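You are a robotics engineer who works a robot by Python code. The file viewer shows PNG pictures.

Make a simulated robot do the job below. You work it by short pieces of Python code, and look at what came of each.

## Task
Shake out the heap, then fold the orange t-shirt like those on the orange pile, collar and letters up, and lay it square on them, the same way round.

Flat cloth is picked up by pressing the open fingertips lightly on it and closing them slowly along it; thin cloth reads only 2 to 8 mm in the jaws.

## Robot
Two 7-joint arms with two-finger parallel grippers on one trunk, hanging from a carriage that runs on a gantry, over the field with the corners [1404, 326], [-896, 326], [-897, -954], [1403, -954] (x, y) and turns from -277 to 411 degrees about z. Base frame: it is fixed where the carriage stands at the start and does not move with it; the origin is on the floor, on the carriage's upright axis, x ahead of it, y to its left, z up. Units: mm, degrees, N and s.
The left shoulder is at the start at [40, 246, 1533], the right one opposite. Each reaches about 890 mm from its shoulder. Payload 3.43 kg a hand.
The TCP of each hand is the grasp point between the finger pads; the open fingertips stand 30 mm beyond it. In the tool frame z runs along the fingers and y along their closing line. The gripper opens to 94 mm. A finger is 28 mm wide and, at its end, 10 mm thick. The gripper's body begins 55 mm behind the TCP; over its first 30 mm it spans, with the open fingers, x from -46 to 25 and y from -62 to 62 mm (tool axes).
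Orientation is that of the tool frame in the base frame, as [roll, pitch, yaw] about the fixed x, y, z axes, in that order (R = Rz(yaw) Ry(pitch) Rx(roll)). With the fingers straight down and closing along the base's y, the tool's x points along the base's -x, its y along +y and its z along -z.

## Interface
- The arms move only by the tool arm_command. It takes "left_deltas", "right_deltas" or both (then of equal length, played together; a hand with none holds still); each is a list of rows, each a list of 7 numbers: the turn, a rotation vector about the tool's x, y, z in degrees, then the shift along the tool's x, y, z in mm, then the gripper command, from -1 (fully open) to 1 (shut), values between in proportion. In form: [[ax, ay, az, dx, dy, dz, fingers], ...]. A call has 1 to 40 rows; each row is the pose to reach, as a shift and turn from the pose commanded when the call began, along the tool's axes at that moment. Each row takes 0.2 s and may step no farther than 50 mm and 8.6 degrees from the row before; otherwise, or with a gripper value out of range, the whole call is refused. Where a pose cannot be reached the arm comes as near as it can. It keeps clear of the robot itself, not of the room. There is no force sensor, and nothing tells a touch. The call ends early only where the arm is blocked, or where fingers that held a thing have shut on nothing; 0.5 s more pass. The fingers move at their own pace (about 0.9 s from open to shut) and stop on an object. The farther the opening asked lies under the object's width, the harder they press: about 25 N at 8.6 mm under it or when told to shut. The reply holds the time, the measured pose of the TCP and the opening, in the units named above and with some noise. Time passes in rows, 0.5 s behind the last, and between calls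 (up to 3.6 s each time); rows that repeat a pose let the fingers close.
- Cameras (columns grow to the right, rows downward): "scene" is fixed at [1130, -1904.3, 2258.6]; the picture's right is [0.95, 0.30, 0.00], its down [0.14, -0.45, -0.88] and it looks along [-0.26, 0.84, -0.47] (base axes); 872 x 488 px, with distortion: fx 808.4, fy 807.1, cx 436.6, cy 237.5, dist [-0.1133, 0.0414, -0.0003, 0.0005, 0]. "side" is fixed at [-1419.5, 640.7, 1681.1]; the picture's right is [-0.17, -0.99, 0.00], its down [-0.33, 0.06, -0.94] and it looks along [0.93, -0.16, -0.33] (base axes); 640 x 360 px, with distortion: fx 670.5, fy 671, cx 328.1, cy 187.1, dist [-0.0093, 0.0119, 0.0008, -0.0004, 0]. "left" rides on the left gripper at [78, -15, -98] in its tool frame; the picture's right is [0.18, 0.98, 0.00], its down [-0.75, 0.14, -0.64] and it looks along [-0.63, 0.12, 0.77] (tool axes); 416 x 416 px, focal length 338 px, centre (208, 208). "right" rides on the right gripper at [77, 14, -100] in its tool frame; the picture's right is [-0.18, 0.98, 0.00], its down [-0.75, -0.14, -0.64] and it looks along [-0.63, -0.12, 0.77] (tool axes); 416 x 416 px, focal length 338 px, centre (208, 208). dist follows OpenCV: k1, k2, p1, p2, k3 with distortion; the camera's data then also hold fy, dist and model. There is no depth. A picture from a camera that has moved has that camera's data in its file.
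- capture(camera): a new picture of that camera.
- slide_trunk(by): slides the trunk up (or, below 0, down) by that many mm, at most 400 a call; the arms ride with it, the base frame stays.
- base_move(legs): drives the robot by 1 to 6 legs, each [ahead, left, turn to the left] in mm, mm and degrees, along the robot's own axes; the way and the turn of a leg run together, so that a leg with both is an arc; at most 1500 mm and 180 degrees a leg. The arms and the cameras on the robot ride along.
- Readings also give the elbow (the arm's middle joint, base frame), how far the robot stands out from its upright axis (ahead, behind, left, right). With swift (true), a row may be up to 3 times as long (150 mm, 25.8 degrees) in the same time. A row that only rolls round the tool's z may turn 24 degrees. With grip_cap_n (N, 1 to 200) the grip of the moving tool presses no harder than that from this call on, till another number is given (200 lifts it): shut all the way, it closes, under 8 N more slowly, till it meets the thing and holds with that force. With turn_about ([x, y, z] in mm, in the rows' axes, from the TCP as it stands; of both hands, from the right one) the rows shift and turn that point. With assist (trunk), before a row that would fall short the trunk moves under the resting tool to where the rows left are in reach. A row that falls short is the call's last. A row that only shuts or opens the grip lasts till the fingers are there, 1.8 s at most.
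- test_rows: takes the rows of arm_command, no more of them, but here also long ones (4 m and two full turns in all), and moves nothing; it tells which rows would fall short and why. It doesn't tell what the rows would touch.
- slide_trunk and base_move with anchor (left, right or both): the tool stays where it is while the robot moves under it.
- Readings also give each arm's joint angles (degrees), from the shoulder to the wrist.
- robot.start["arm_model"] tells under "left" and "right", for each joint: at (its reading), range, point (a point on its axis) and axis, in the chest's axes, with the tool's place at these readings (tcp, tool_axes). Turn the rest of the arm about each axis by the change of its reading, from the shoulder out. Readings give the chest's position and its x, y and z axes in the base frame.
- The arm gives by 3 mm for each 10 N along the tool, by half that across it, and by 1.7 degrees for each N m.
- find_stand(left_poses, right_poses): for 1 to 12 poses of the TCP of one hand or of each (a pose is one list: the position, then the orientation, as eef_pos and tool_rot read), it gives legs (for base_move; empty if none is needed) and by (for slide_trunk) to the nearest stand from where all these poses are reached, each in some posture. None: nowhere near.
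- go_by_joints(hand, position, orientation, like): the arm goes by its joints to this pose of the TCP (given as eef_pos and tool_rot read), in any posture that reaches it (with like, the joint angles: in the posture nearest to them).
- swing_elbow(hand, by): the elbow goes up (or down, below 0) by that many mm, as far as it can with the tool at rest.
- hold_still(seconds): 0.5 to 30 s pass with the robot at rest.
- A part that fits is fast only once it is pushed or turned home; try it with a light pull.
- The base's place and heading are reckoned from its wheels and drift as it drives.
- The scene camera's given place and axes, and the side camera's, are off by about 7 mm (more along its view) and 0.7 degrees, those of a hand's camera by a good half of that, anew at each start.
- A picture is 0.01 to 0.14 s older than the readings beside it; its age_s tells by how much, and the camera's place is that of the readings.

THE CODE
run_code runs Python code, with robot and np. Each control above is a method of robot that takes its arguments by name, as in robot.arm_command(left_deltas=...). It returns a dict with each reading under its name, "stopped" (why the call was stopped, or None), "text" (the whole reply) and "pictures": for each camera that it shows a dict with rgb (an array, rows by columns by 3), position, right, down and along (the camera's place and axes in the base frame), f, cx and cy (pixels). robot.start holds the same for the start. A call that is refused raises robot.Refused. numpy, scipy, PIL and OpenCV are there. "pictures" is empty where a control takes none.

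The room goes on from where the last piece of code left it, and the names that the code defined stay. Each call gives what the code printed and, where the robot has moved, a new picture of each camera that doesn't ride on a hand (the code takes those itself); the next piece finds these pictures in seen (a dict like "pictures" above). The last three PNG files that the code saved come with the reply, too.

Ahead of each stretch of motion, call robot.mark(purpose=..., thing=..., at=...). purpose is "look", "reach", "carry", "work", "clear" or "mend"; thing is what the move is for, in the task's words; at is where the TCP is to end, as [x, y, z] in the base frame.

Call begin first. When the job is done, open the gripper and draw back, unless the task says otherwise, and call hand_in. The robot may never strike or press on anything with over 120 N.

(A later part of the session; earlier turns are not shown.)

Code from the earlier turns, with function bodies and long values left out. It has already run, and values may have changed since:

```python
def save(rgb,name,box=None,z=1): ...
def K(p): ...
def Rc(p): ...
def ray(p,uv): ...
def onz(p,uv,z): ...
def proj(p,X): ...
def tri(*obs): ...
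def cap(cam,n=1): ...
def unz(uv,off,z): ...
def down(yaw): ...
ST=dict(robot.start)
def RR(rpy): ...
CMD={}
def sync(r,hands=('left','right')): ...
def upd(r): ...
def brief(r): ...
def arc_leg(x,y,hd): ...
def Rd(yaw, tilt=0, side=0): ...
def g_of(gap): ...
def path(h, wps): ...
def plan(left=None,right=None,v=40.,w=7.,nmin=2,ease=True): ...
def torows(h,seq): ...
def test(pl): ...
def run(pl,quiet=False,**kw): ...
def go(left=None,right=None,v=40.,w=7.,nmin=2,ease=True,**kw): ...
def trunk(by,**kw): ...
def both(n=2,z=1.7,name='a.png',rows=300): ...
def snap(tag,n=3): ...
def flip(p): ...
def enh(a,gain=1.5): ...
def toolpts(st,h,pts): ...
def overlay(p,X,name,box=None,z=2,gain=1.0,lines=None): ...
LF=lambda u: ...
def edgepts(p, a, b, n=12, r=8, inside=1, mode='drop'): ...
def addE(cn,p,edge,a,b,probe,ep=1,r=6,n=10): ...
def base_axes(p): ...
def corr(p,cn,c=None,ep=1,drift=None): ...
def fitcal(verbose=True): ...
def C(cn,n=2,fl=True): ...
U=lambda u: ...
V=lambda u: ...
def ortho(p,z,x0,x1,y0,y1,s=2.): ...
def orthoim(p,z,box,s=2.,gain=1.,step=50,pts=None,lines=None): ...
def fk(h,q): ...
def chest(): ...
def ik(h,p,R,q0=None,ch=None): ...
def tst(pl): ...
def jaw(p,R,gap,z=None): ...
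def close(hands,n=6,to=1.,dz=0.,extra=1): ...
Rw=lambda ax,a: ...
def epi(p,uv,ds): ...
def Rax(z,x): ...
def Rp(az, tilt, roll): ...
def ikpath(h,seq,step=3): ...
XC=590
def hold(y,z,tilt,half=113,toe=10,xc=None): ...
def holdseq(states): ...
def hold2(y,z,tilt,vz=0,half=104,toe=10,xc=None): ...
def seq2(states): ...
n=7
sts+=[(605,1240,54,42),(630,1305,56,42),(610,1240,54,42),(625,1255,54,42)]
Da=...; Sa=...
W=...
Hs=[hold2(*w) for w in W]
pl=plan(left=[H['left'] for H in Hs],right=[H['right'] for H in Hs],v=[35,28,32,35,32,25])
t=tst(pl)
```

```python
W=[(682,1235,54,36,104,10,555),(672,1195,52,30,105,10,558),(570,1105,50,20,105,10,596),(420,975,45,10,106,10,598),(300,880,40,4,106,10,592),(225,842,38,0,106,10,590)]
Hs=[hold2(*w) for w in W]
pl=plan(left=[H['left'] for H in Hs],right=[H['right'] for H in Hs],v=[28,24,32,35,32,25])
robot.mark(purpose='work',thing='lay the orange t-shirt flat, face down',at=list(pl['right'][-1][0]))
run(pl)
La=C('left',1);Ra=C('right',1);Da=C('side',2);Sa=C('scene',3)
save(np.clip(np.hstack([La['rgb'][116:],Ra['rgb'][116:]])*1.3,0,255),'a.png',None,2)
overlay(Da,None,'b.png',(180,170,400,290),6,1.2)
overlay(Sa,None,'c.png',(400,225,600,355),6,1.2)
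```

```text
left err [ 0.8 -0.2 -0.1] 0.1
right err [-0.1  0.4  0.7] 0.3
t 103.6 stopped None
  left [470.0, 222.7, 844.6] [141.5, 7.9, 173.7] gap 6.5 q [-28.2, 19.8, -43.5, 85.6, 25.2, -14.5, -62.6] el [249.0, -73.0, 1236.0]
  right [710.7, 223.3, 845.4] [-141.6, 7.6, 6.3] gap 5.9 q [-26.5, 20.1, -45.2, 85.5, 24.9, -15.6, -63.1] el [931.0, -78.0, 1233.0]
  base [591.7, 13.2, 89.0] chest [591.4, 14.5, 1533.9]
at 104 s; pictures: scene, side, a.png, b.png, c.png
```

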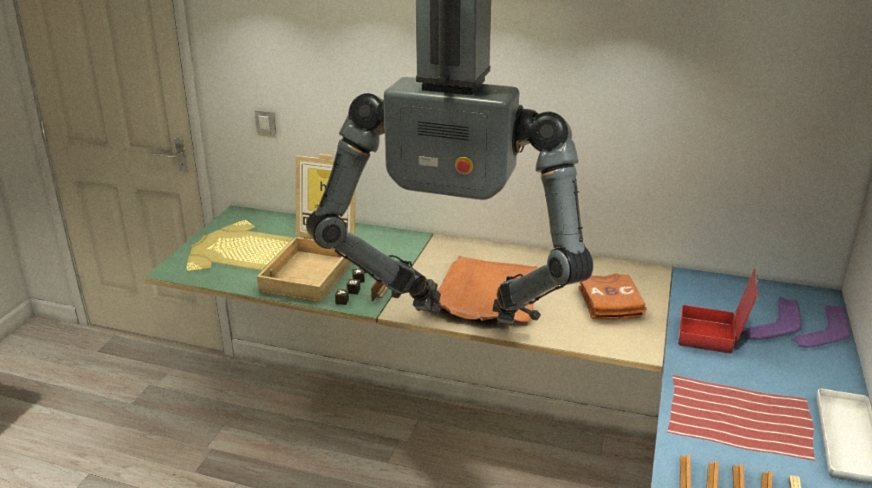

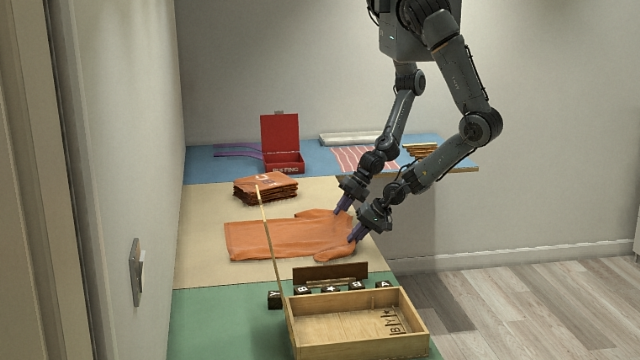

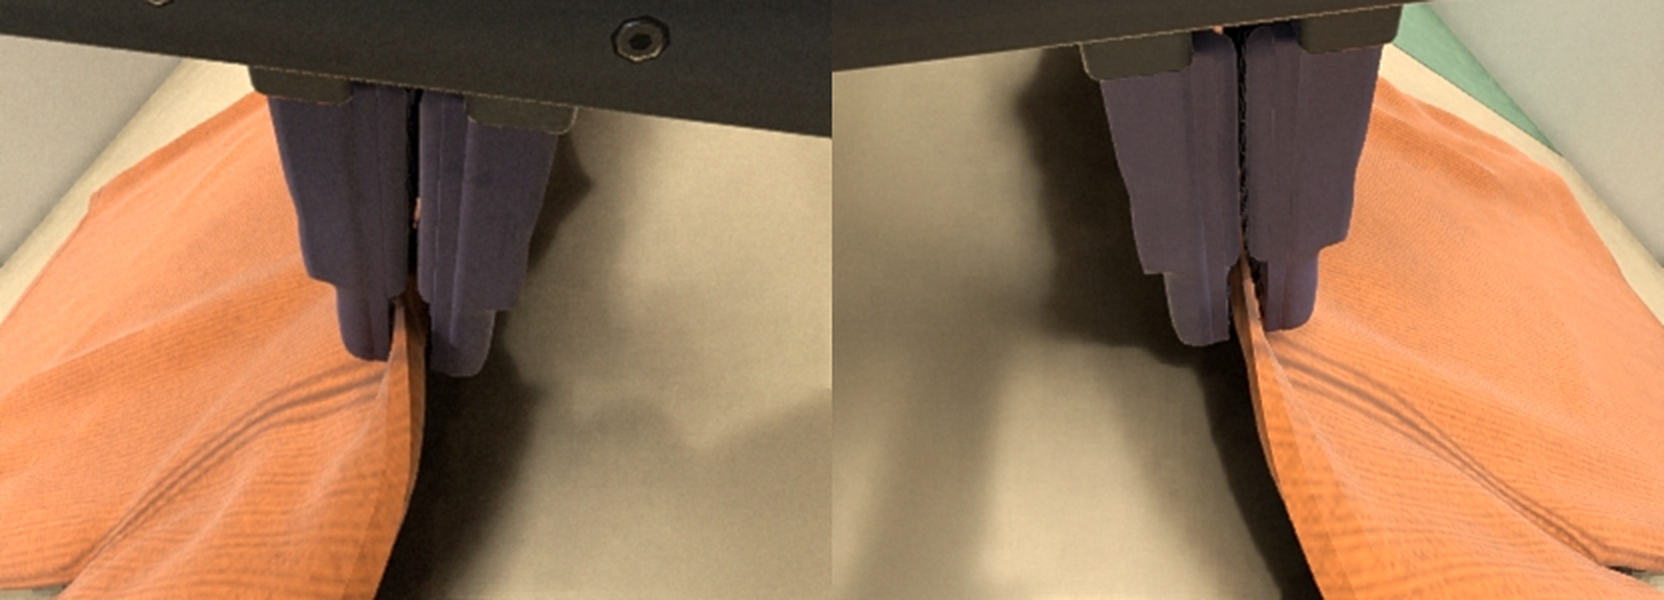

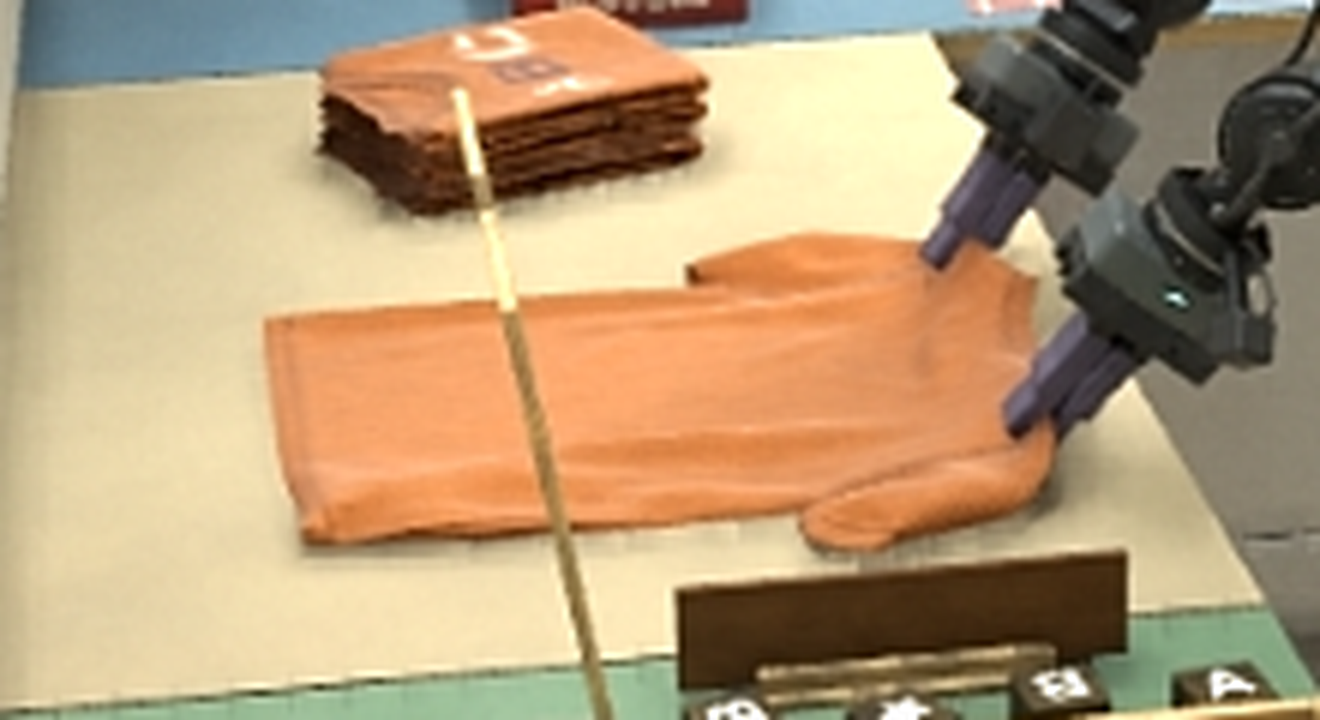

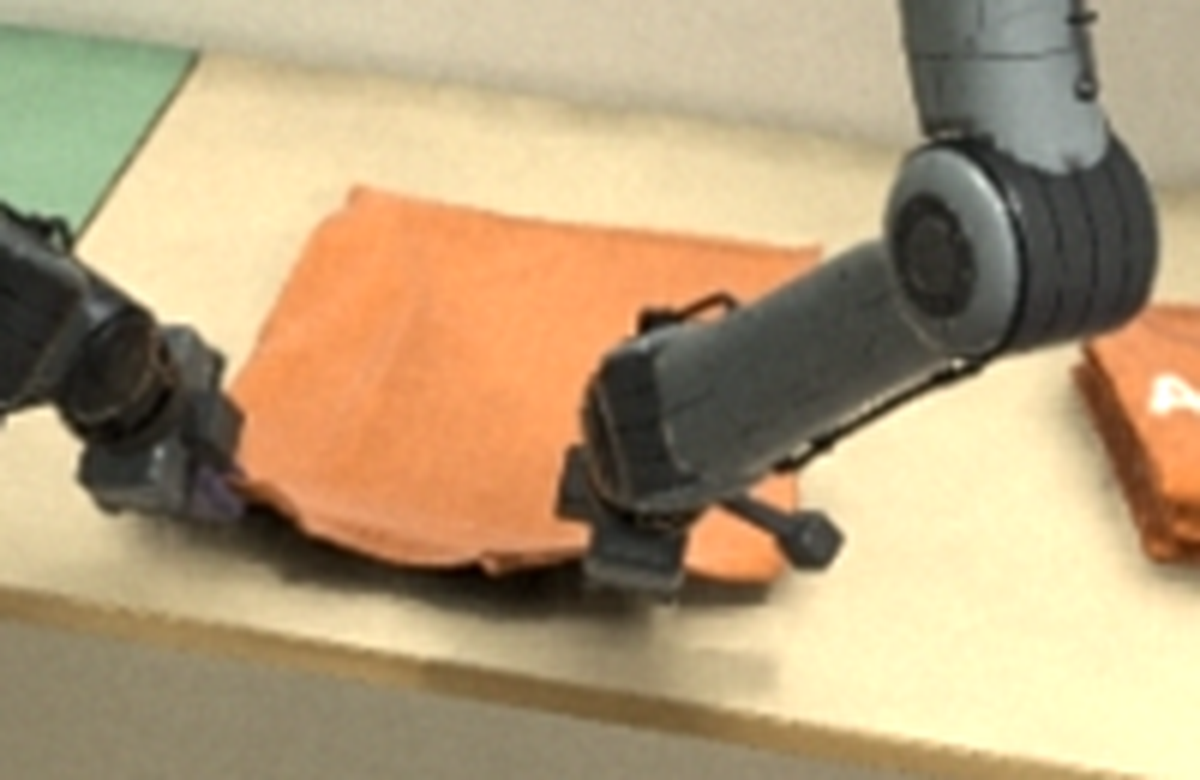

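```python
robot.mark(purpose='clear',thing='the orange t-shirt, laid flat',at=[720,200,1090])
H=hold2(220,836,38,0,109,10,590)
run(plan(left=[H['left']],right=[H['right']],nmin=1,ease=False),quiet=True)
pl={}
w={}
for h,sg in(('left',-1),('right',1)):
    p,R=CMD[h]
    w[h]=[(p+[0,-42,14],R,g_of(24)),(p+[0,-50,80],None,g_of(50)),([590+sg*125,200,1090],Rd(-90+sg*10,8),-1.)]
pl=plan(left=w['left'],right=w['right'],v=[18,35,45],w=8.3)
for h in pl: pl[h]=[(CMD[h][0]+[0,0,2],CMD[h][1],g_of(20))]*1+[(CMD[h][0]+[0,-2,3],CMD[h][1],g_of(22))]+[(a,b,min(c,g_of(22))) for a,b,c in pl[h]]
t=tst(pl); print(len(pl['left']),t[:300]); ikpath('left',pl['left'],5)
if 'every row' in t:
    run(pl)
    La=C('left',3);Ra=C('right',3);Da=C('side',3);Sa=C('scene',3)
    box=(330,860,160,680)
    orthoim(La,804,box,2,1.1).save('a.png');orthoim(Ra,804,box,2,1.1).save('b.png');orthoim(Sa,804,box,2,1.).save('c.png')
```

```text
18 left hand would fall short: row 16, 17, 18 (row 16: the arm would meet the robot's body; short by 10.0 mm and 8.0 degrees; another posture of the arm reaches the last pose; with assist the robot looks for a place from which the rows are in reach)
right hand would fall short: row 16, 17, 18 (row 16: 
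left 0 [466. 218. 841.] [-28.  20. -43.  85.  25. -14. -62.] 0.0 [ 248.  -74. 1237.]
left 5 [466. 170. 888.] [-37.  24. -45.  97.  31. -15. -66.] 0.0 [ 225. -114. 1267.]
left 10 [ 466.  170. 1014.] [-49.  17. -42. 125.  48. -39. -67.] 0.0 [ 265. -173. 1299.]
left 15 [ 465.  189. 1085.] [-48. -20. -33. 137.  80. -51. -97.] 1.2 [ 476. -158. 1307.]
left 17 [ 465.  200. 1090.] [-46. -22. -30. 137.  83. -55. -91.] 14.2 [ 484. -145. 1299.]
at 105 s; pictures: scene, side
```

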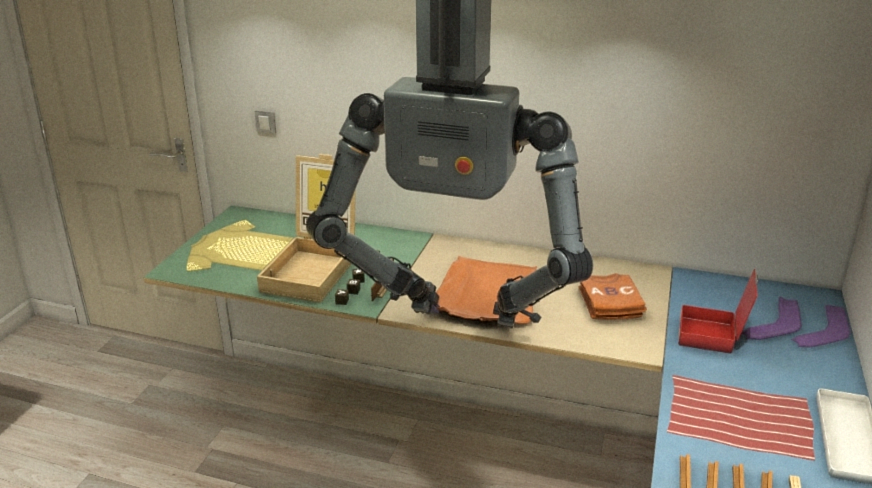

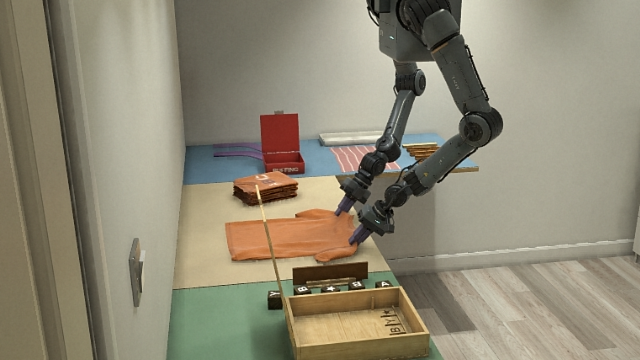

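```python
def relplan(dx,y,z,tilt,yw):
    w={}
    for h,sg in(('left',-1),('right',1)):
        p,R=CMD[h]
        w[h]=[(p+[0,-42,14],R,g_of(24)),(p+[sg*4,-48,70],None,g_of(50)),([590+sg*dx,y,z],Rd(-90+sg*yw,tilt),-1.)]
    pl=plan(left=w['left'],right=w['right'],v=[18,35,45],w=8.3)
    for h in pl: pl[h]=[(CMD[h][0]+[0,0,2],CMD[h][1],g_of(20))]+[(CMD[h][0]+[0,-2,3],CMD[h][1],g_of(22))]+[(a,b,min(c,g_of(22))) for a,b,c in pl[h]]
    return pl
pl=relplan(140,215,1040,16,24)
t=tst(pl); print(len(pl['left']),t[:300]); ikpath('left',pl['left'],5)
if 'every row' in t:
    run(pl)
    La=C('left',3);Ra=C('right',3);Da=C('side',3);Sa=C('scene',3)
    box=(330,860,160,680)
    orthoim(La,804,box,2,1.1).save('a.png');orthoim(Ra,804,box,2,1.1).save('b.png');orthoim(Sa,804,box,2,1.).save('c.png')
```

```text
16 every row is in reach
left 0 [466. 218. 841.] [-28.  20. -43.  85.  25. -14. -62.] 0.0 [ 248.  -74. 1237.]
left 5 [464. 171. 890.] [-37.  24. -45.  97.  31. -15. -66.] 0.0 [ 223. -114. 1268.]
left 10 [ 454.  179. 1000.] [-48.  21. -37. 124.  38. -42. -53.] 0.0 [ 236. -161. 1299.]
left 15 [ 450.  215. 1040.] [-45.   8. -27. 132.  39. -67. -38.] 0.0 [ 312. -158. 1274.]
left err [0.5 0.3 0.4] 0.1
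right err [-0.1  0.2  0.2] 0.4
t 108.7 stopped None
  left [450.5, 215.3, 1040.4] [180.0, 15.9, -114.1] gap 91.5 q [-44.5, 6.9, -27.6, 131.9, 40.1, -67.5, -40.2] el [316.0, -157.0, 1272.0]
  right [729.9, 215.2, 1040.2] [179.6, 15.8, -66.1] gap 91.8 q [-42.4, 6.7, -29.4, 131.0, 42.7, -68.7, -43.4] el [858.0, -158.0, 1265.0]
  base [591.7, 13.2, 89.0] chest [591.4, 14.5, 1532.9]
at 109 s; pictures: scene, side, a.png, b.png, c.png
```

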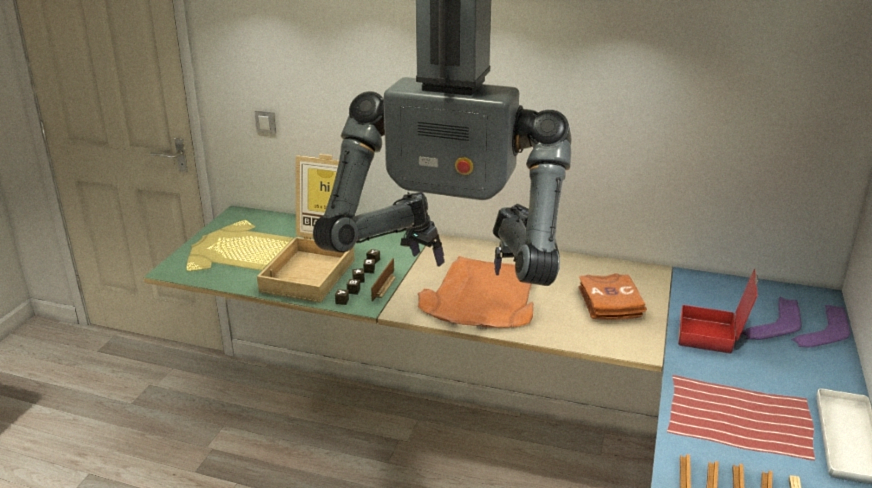

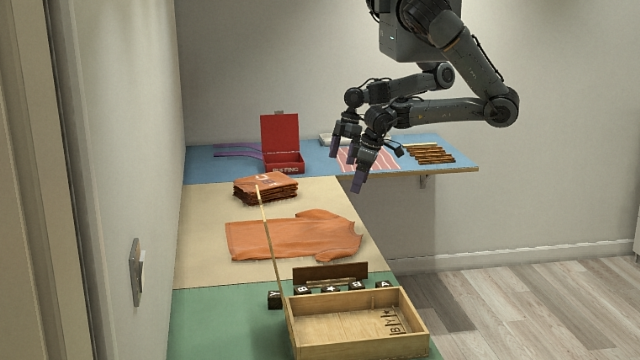

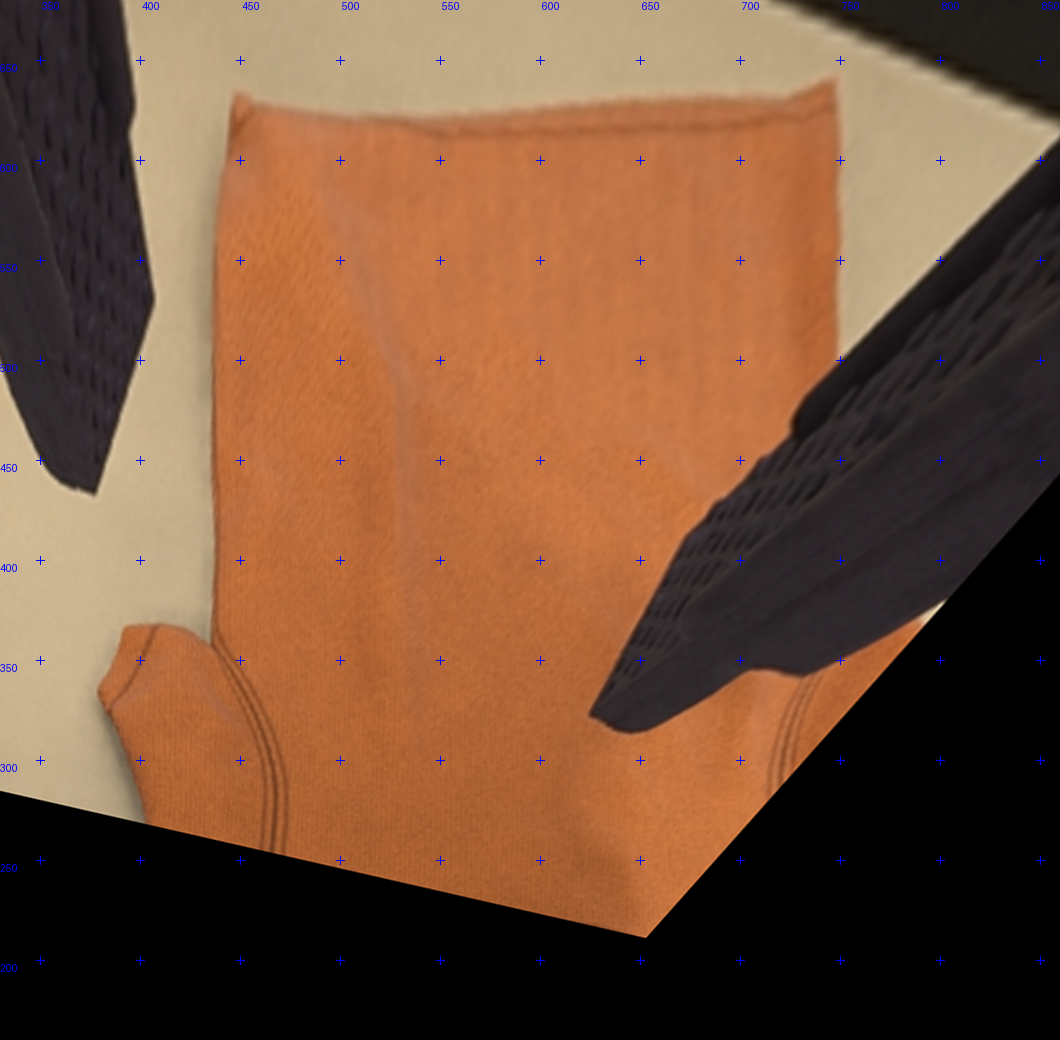

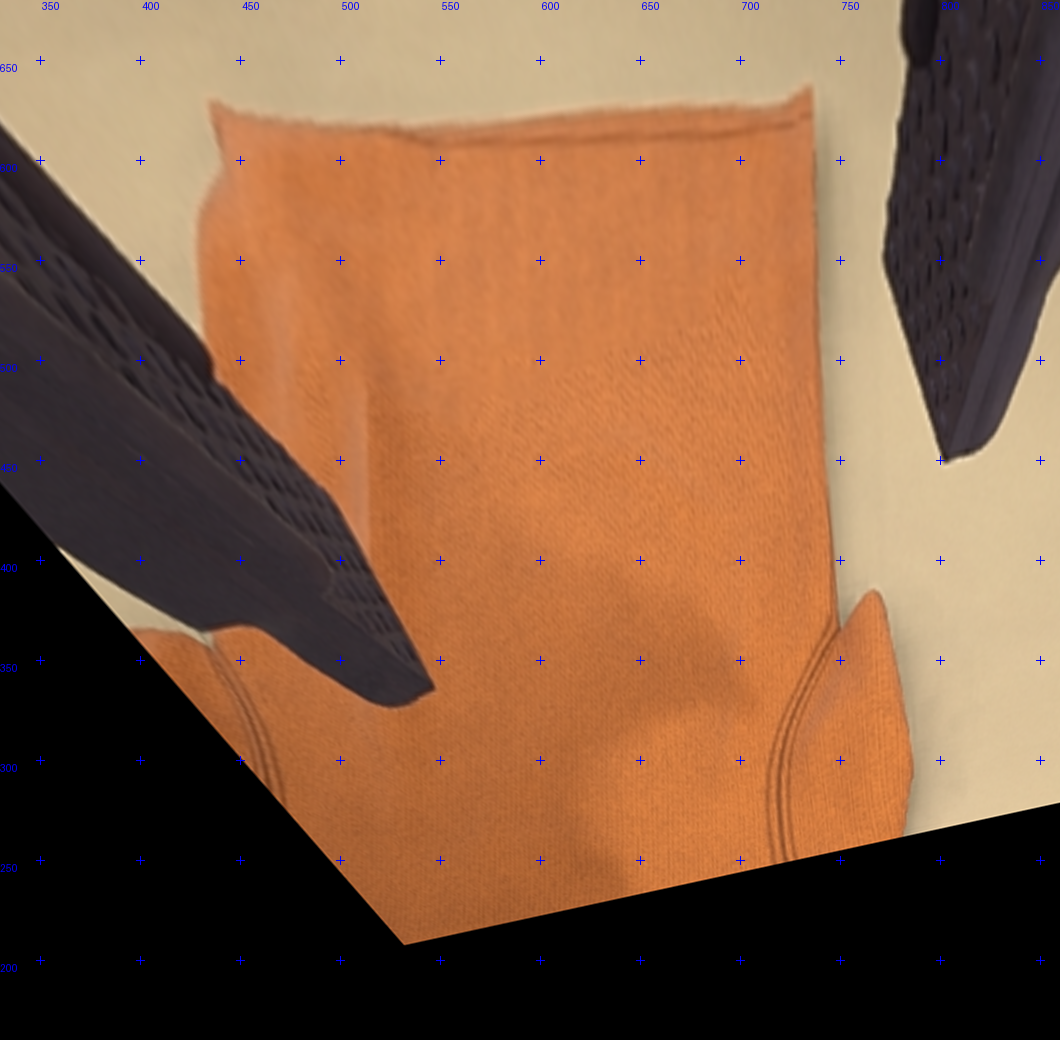

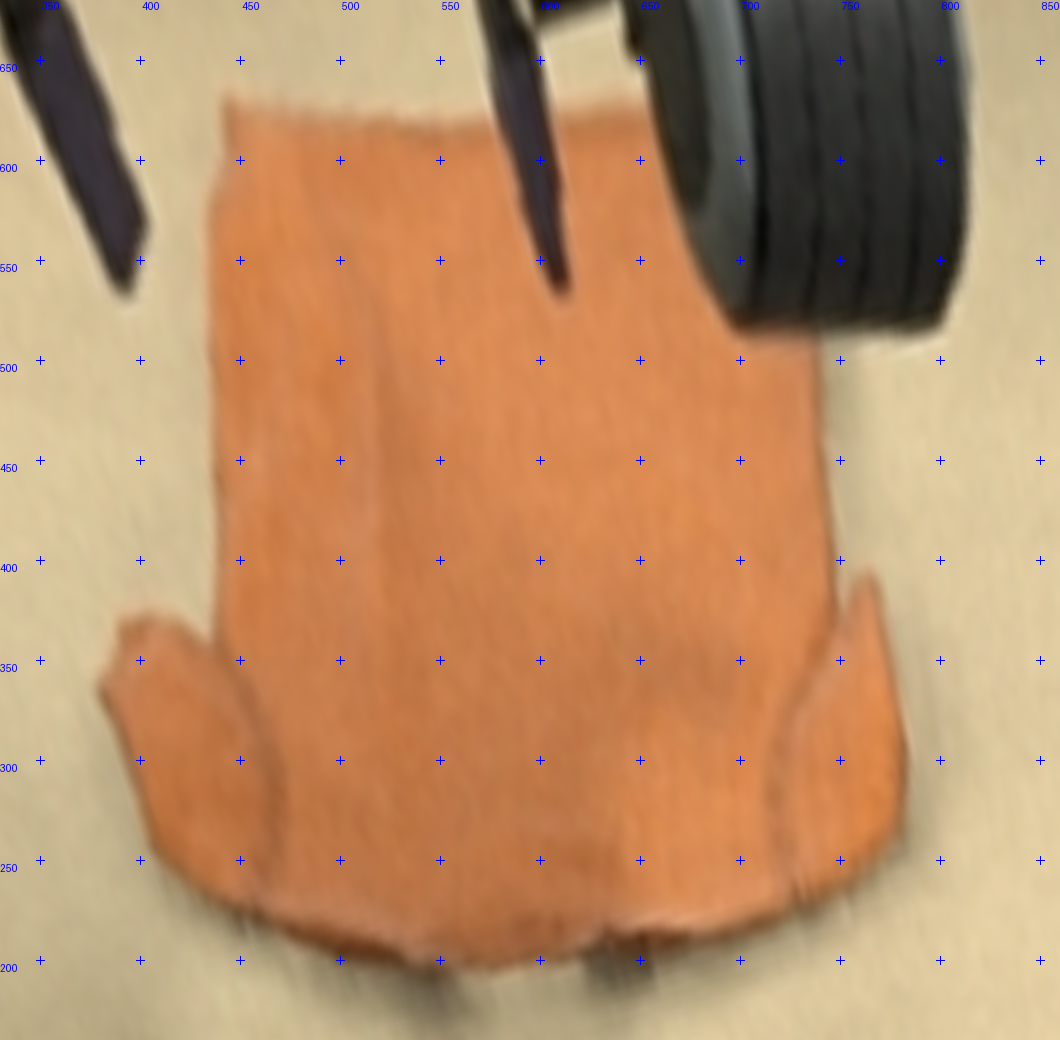

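```python
La=C('left',4);Ra=C('right',4);Da=C('side',8);Sa=C('scene',8)
overlay(Da,None,'a.png',(215,200,375,270),9,1.05)
overlay(Sa,None,'b.png',(410,270,545,335),11,1.0)
a=overlay(La,None,'c.png',(0,200,200,416),4,1.15);b=overlay(Ra,None,'c.png',(216,200,416,416),4,1.15)
save(np.hstack([np.array(a),np.array(b)]),'c.png')
```

```text
at 109 s; pictures: a.png, b.png, c.png
```

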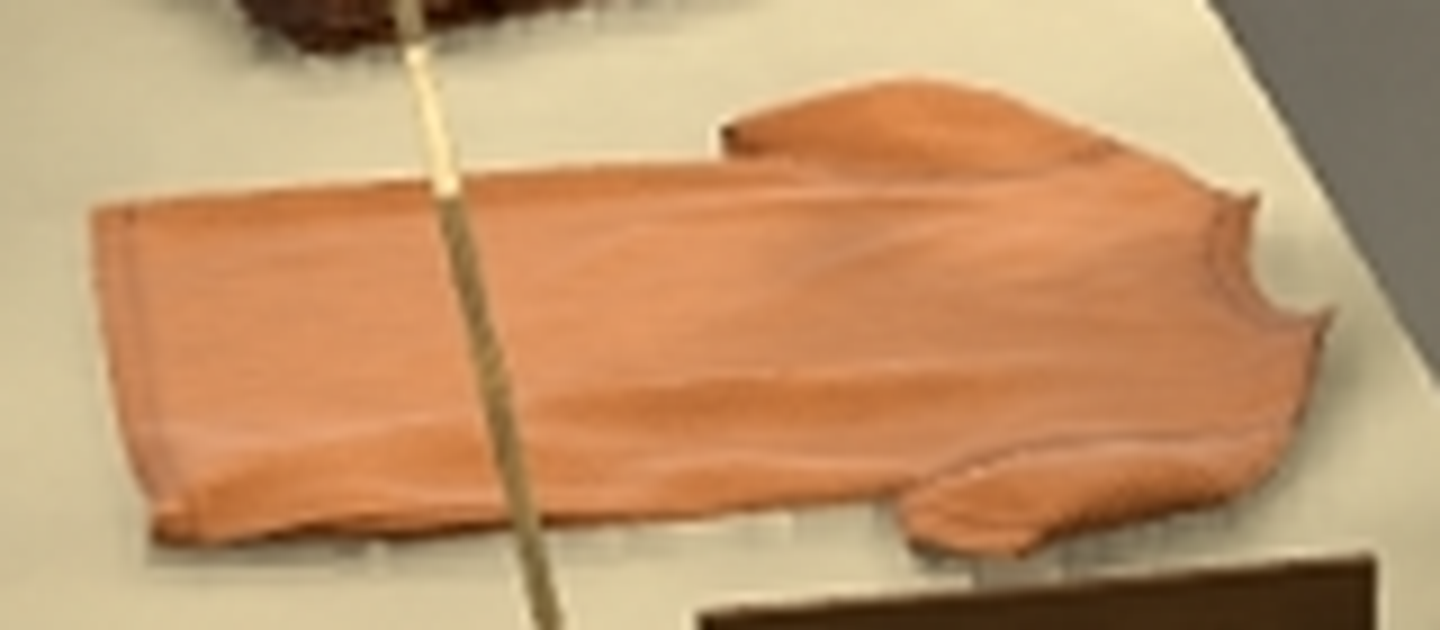

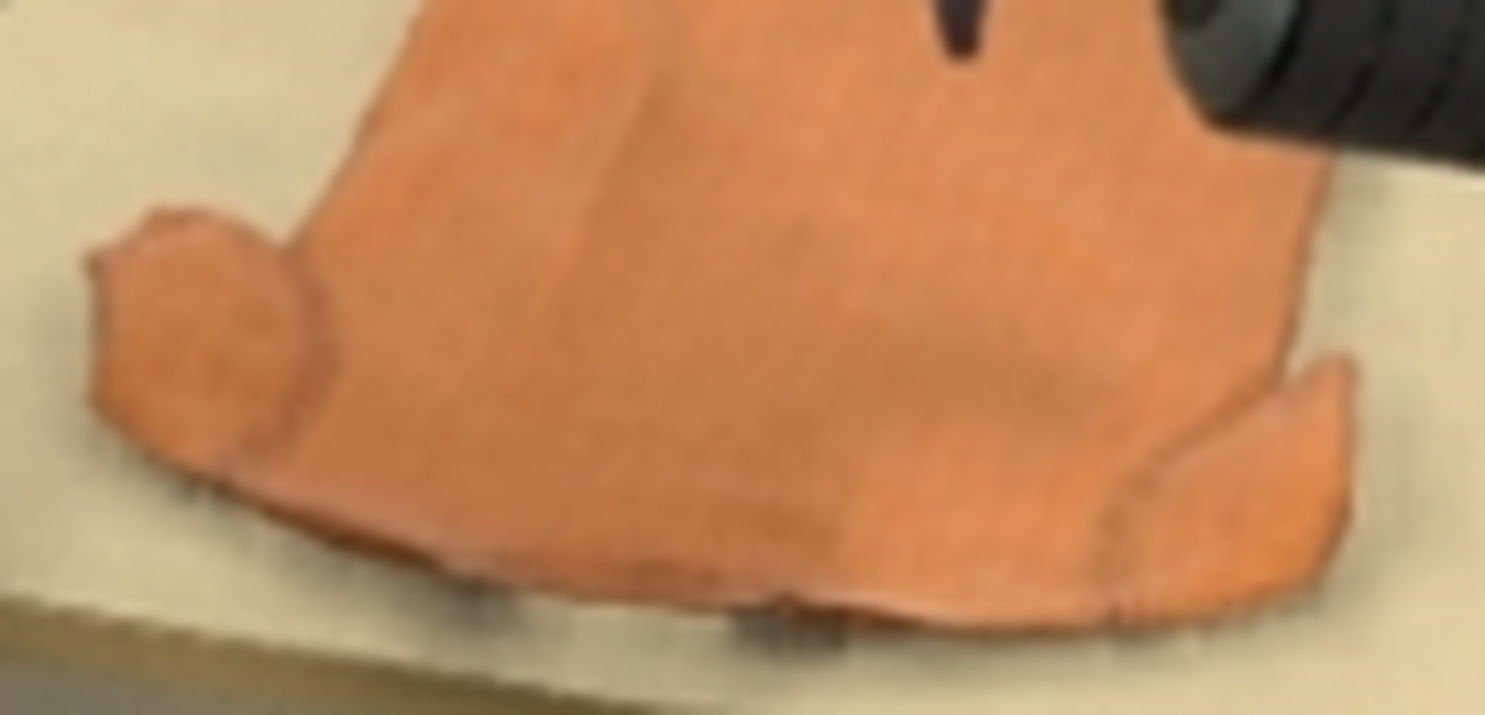

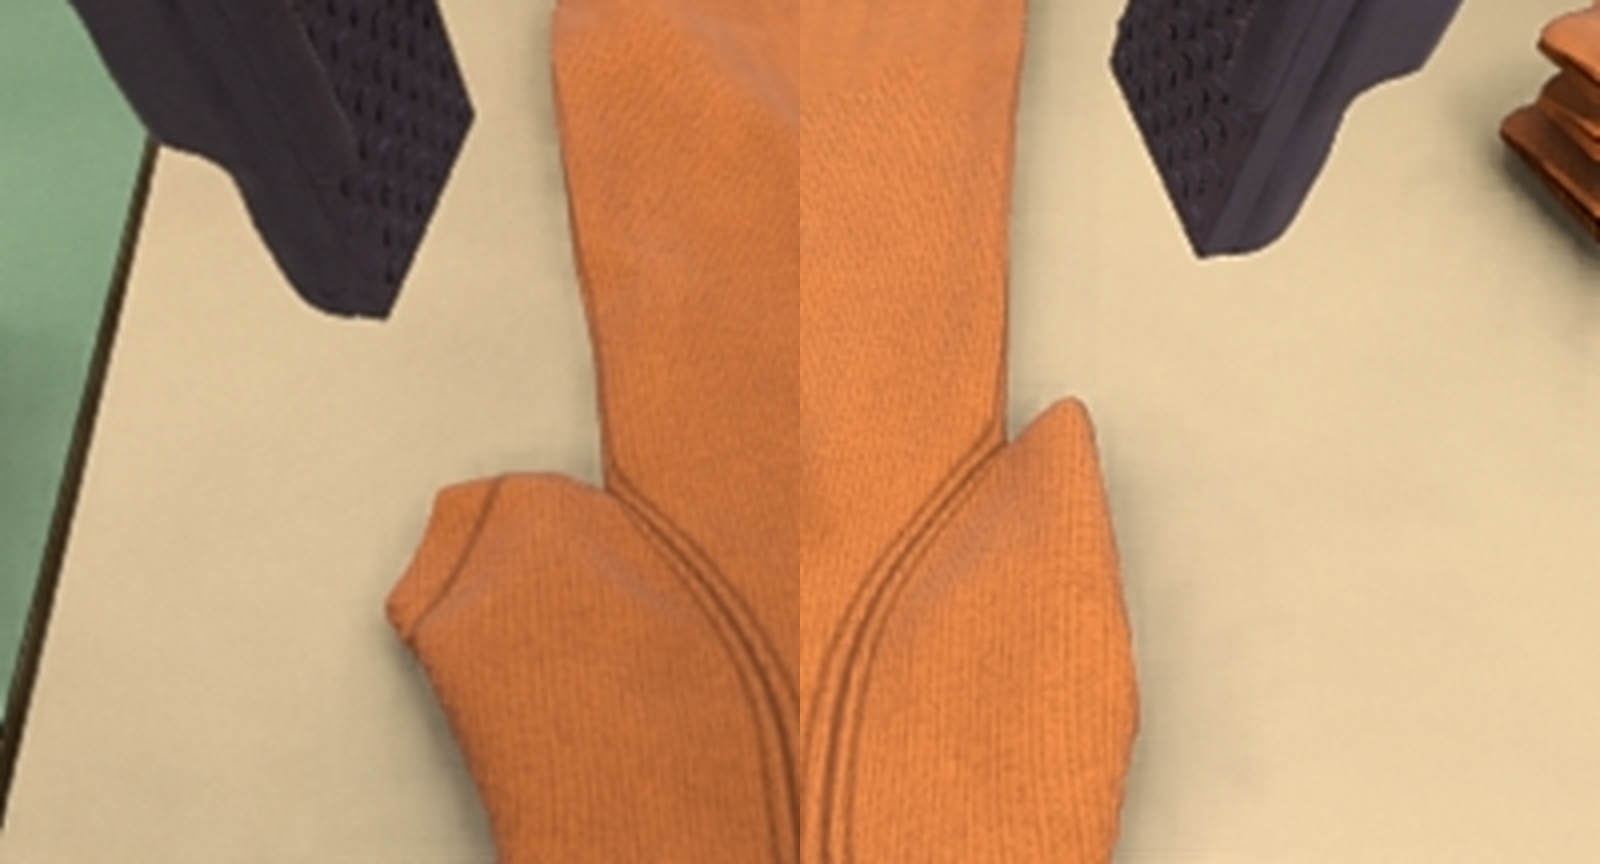

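```python
print(tri((Ra,unz((1072-800,398),(216,200),4)),(Sa,unz((1345,355),(410,270),11)),(Da,unz((722,128),(215,200),9))))
print(tri((La,unz((386,608),(0,200),4)),(Sa,unz((85,260),(410,270),11))))
print(tri((Ra,unz((1140-800,715),(216,200),4)),(Da,unz((915,76),(215,200),9))))
print('collar',tri((Sa,unz((790,598),(410,270),11)),(Da,unz((1255,195),(215,200),9))),tri((Sa,unz((440,560),(410,270),11)),(Da,unz((1335,308),(215,200),9))))
def Rs(yaw,out):  # vertical hand, camera toward yaw, fingertips leaning toward +x by out degrees
    return Rw('y',-out)*Rd(yaw)
print(Rs(-90,30).apply([0,0,1]))
def tip(F,R): return np.array(F,float)-R.apply([0,0,30])
def W_(F,R,g=None): return (tip(F,R),R,g)
rw=[W_([779,290,870],Rs(-90,0),g_of(34)),W_([779,290,808],Rs(-90,0)),W_([765,290,850],Rs(-90,10),1),W_([752,290,820],Rs(-90,28),1)]
lw=[W_([405,283,870],Rs(-72,0),g_of(34)),W_([405,283,808],Rs(-72,0)),W_([418,287,850],Rs(-72,-10),1),W_([430,290,820],Rs(-72,-28),1)]
pl=plan(left=lw,right=rw); print(tst(pl)[:500]); ikpath('right',pl['right'],3); ikpath('left',pl['left'],3)
```

```text
(array([766.8, 378.3, 812.9]), [1.1, 0.4, 0.7])
(array([378.6, 334.6, 803.2]), [0.1, 0.1])
(array([787.7, 293.6, 818. ]), [5.8, 5.8])
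collar (array([640.7, 191.2, 820.6]), [0.6, 0.6]) (array([537.1, 184.1, 817.7]), [0.1, 0.1])
[ 0.5        0.        -0.8660254]
every row is in reach
right 0 [ 737.  226. 1035.] [-39.   7. -29. 129.  45. -71. -43.] 0.0 [ 861. -144. 1254.]
right 3 [768. 273. 980.] [-29.  -1. -19. 115.  45. -77. -40.] 0.0 [ 822.  -86. 1221.]
right 6 [779. 290. 896.] [-20. -10.  -9.  94.  40. -71. -35.] 0.0 [ 775.  -35. 1210.]
right 9 [758. 290. 880.] [-14.  -3. -27.  84.  59. -68. -31.] 0.0 [ 803.   -3. 1199.]
right 12 [738. 290. 846.] [  0.  -4. -49.  58.  71. -68. -16.] 0.0 [ 794.   72. 1196.]
left 0 [ 443.  225. 1035.] [-42.   6. -27. 130.  42. -70. -39.] 0.0 [ 320. -147. 1263.]
left 3 [415. 268. 980.] [-31.  -1. -18. 116.  46. -75. -31.] 0.0 [ 362.  -90. 1228.]
left 6 [405. 283. 896.] [-22. -11.  -6.  96.  40. -70. -18.] 0.0 [ 413.  -40. 1214.]
left 9 [425. 287. 880.] [-15.  -2. -26.  86.  58. -68. -11.] 0.0 [ 372.   -4. 1200.]
left 12 [444. 290. 846.] [ -0.  -2. -50.  60.  71. -70.   3.] 0.0 [ 380.   76. 1195.]
at 109 s; pictures: scene, side
```

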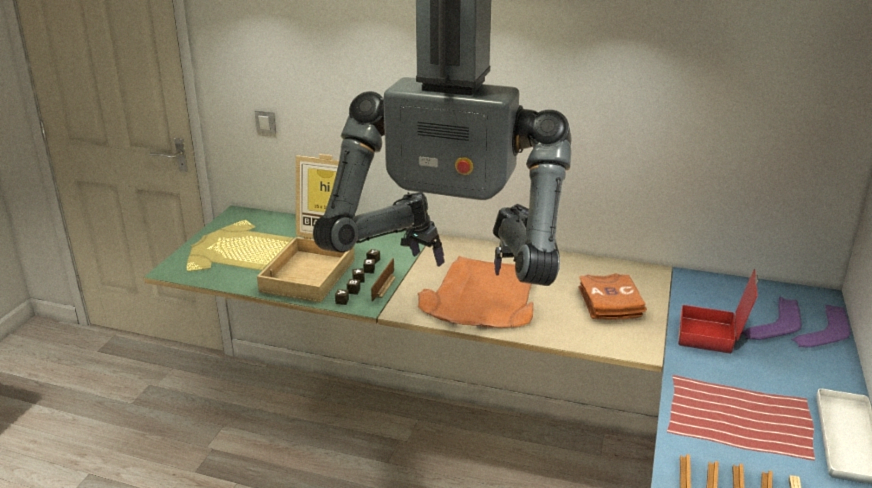

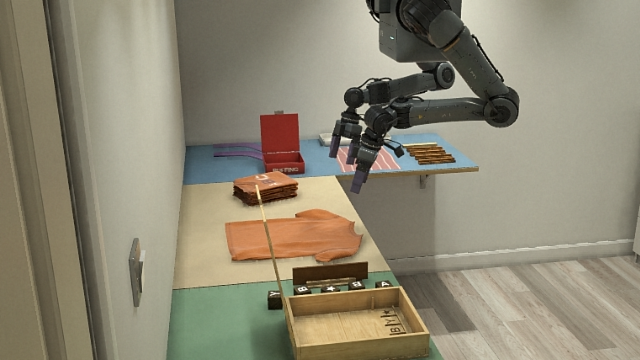

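```python
robot.mark(purpose='reach',thing='the tucked sleeves of the orange t-shirt',at=[779,290,838])
go(left=[W_([405,283,875],Rs(-72,0),g_of(34))],right=[W_([779,290,875],Rs(-90,0),g_of(34))])
def view2(jl=None,jr=None,z=2,gain=1.2,name='a.png',n=2):
    L=C('left',n);R=C('right',n)
    a=overlay(L,None,name,(0,116,416,416),z,gain,lines=jl);b=overlay(R,None,name,(0,116,416,416),z,gain,lines=jr)
    save(np.hstack([np.array(a),np.array(b)]),name); return L,R
Lb,Rb=view2([jaw([405,283,840],Rs(-72,0),34)],[jaw([779,290,840],Rs(-90,0),34)])
```

```text
left err [0.6 1.  0.2] 0.1
right err [-0.5  0.1  0.6] 0.1
t 110.8 stopped None
  left [405.6, 284.0, 905.2] [-180.0, 0.1, -72.0] gap 34.4 q [-22.7, -9.7, -8.2, 98.0, 42.0, -71.9, -17.6] el [405.0, -42.0, 1214.0]
  right [778.5, 290.1, 905.6] [-180.0, 0.0, -89.9] gap 34.4 q [-20.7, -7.1, -11.2, 96.5, 40.0, -73.6, -31.8] el [789.0, -39.0, 1209.0]
  base [591.7, 13.2, 89.0] chest [591.4, 14.6, 1533.6]
at 111 s; pictures: scene, side, a.png
```

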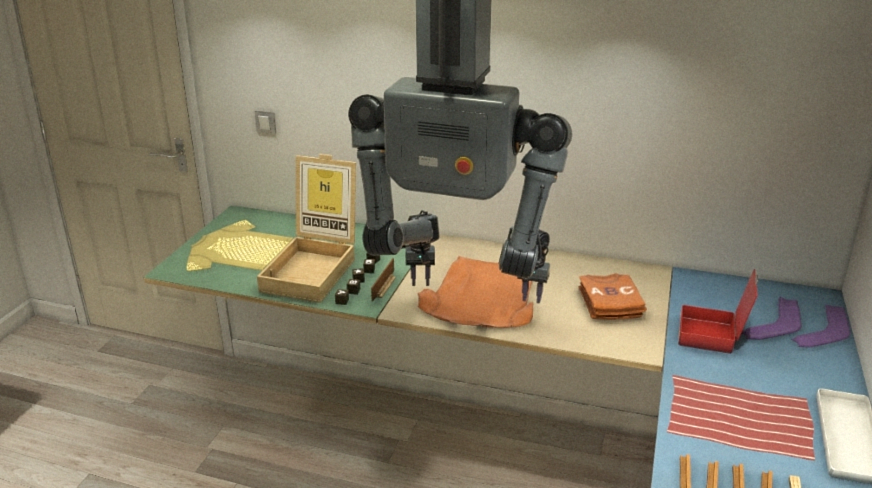

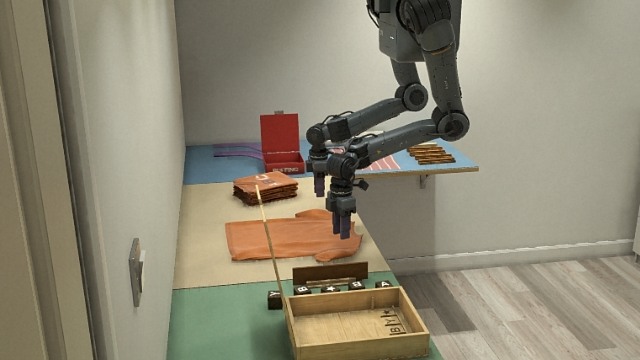

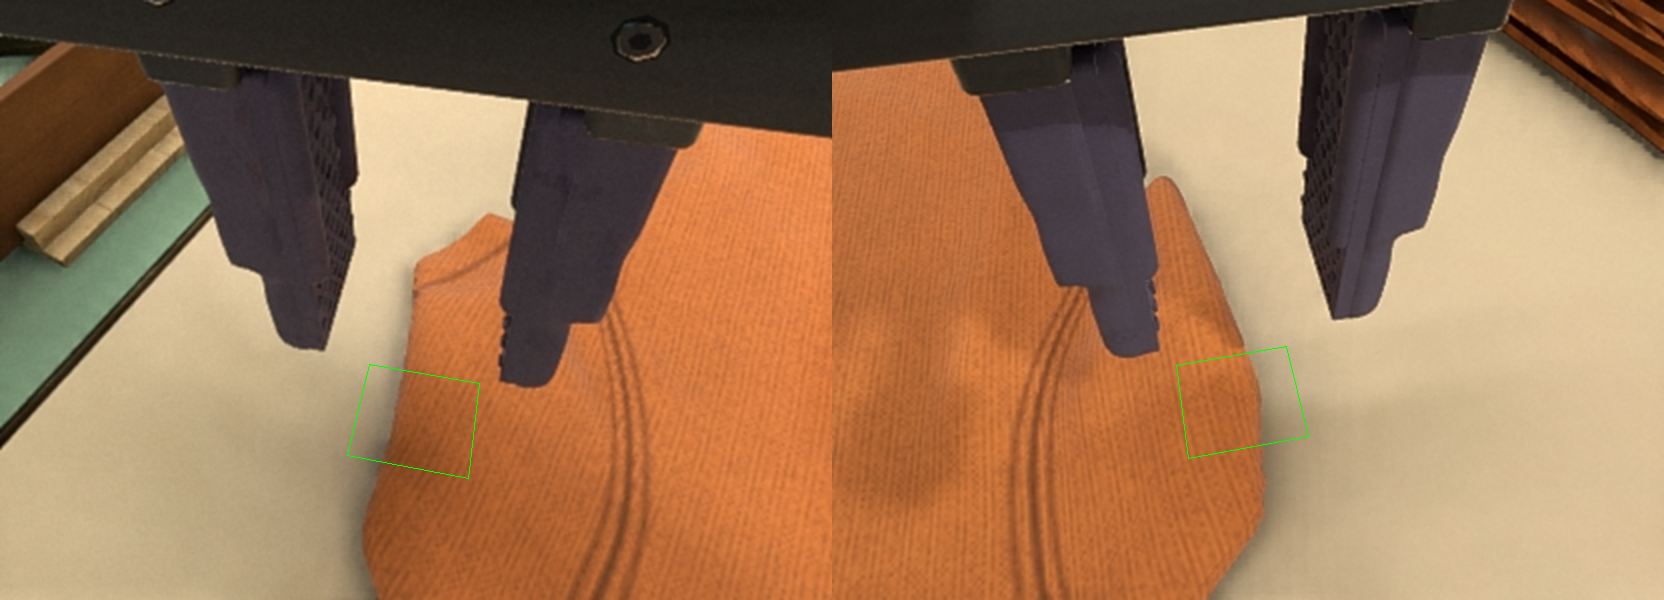

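```python
go(left=[W_([406,277,809],Rs(-76,0))],right=[W_([779,283,809],Rs(-90,0))],v=22)
close(['left','right'],n=4,extra=0)
L1_=C('left',1);R1_=C('right',1)
robot.mark(purpose='work',thing='turn out the tucked cuffs',at=[762,283,883])
go(left=[W_([420,280,856],Rs(-76,-10))],right=[W_([764,283,856],Rs(-90,10))],v=15)
L2_,R2_=view2(n=1)
Sa=C('scene',3);Da=C('side',3)
overlay(Sa,None,'b.png',(400,270,555,335),9,1.0); overlay(Da,None,'c.png',(270,190,380,275),9,1.1)
```

```text
left err [0.4 0.6 0.5] 0.4
right err [-0.2  0.3  0. ] 0.1
t 112.3 stopped None
  left [406.4, 277.6, 839.5] [-179.8, -0.1, -75.7] gap 34.4 q [-20.9, -9.0, -3.3, 85.7, 21.2, -63.5, -3.9] el [399.0, -32.0, 1210.0]
  right [778.8, 283.3, 839.0] [-180.0, 0.0, -89.9] gap 34.4 q [-18.6, -10.2, -3.6, 83.6, 24.6, -63.2, -23.2] el [775.0, -26.0, 1208.0]
  base [591.6, 13.2, 89.0] chest [591.5, 14.5, 1533.6]
left err [0.8 0.6 0.2] 0.2
right err [-0.5  0.4  0.2] 0.1
t 114.3 stopped None
  left [406.8, 277.6, 839.2] [-180.0, -0.1, -75.8] gap 3.1 q [-20.8, -8.8, -3.6, 85.6, 21.6, -63.5, -3.9] el [398.0, -31.0, 1210.0]
  right [778.5, 283.4, 839.2] [179.9, 0.0, -89.9] gap 3.1 q [-18.6, -10.2, -3.5, 83.7, 24.5, -63.3, -23.3] el [775.0, -26.0, 1208.0]
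  base [591.7, 13.2, 89.0] chest [591.5, 14.6, 1533.6]
left err [ 0.3 -0.2 -0.3] 0.3
right err [ 2.6 -3.8  0.8] 0.8
t 116.0 stopped None
  left [425.5, 279.8, 885.2] [170.4, 2.5, -75.9] gap 3.1 q [-16.2, 3.7, -30.7, 89.6, 51.5, -72.6, -3.5] el [339.0, -10.0, 1200.0]
  right [761.4, 279.2, 886.3] [-169.8, -0.8, -90.2] gap 1.6 q [-14.6, 1.9, -30.9, 87.7, 55.8, -72.7, -24.0] el [832.0, -9.0, 1199.0]
  base [591.7, 13.2, 89.0] chest [591.5, 14.1, 1533.6]
at 116 s; pictures: scene, side, a.png, b.png, c.png
```

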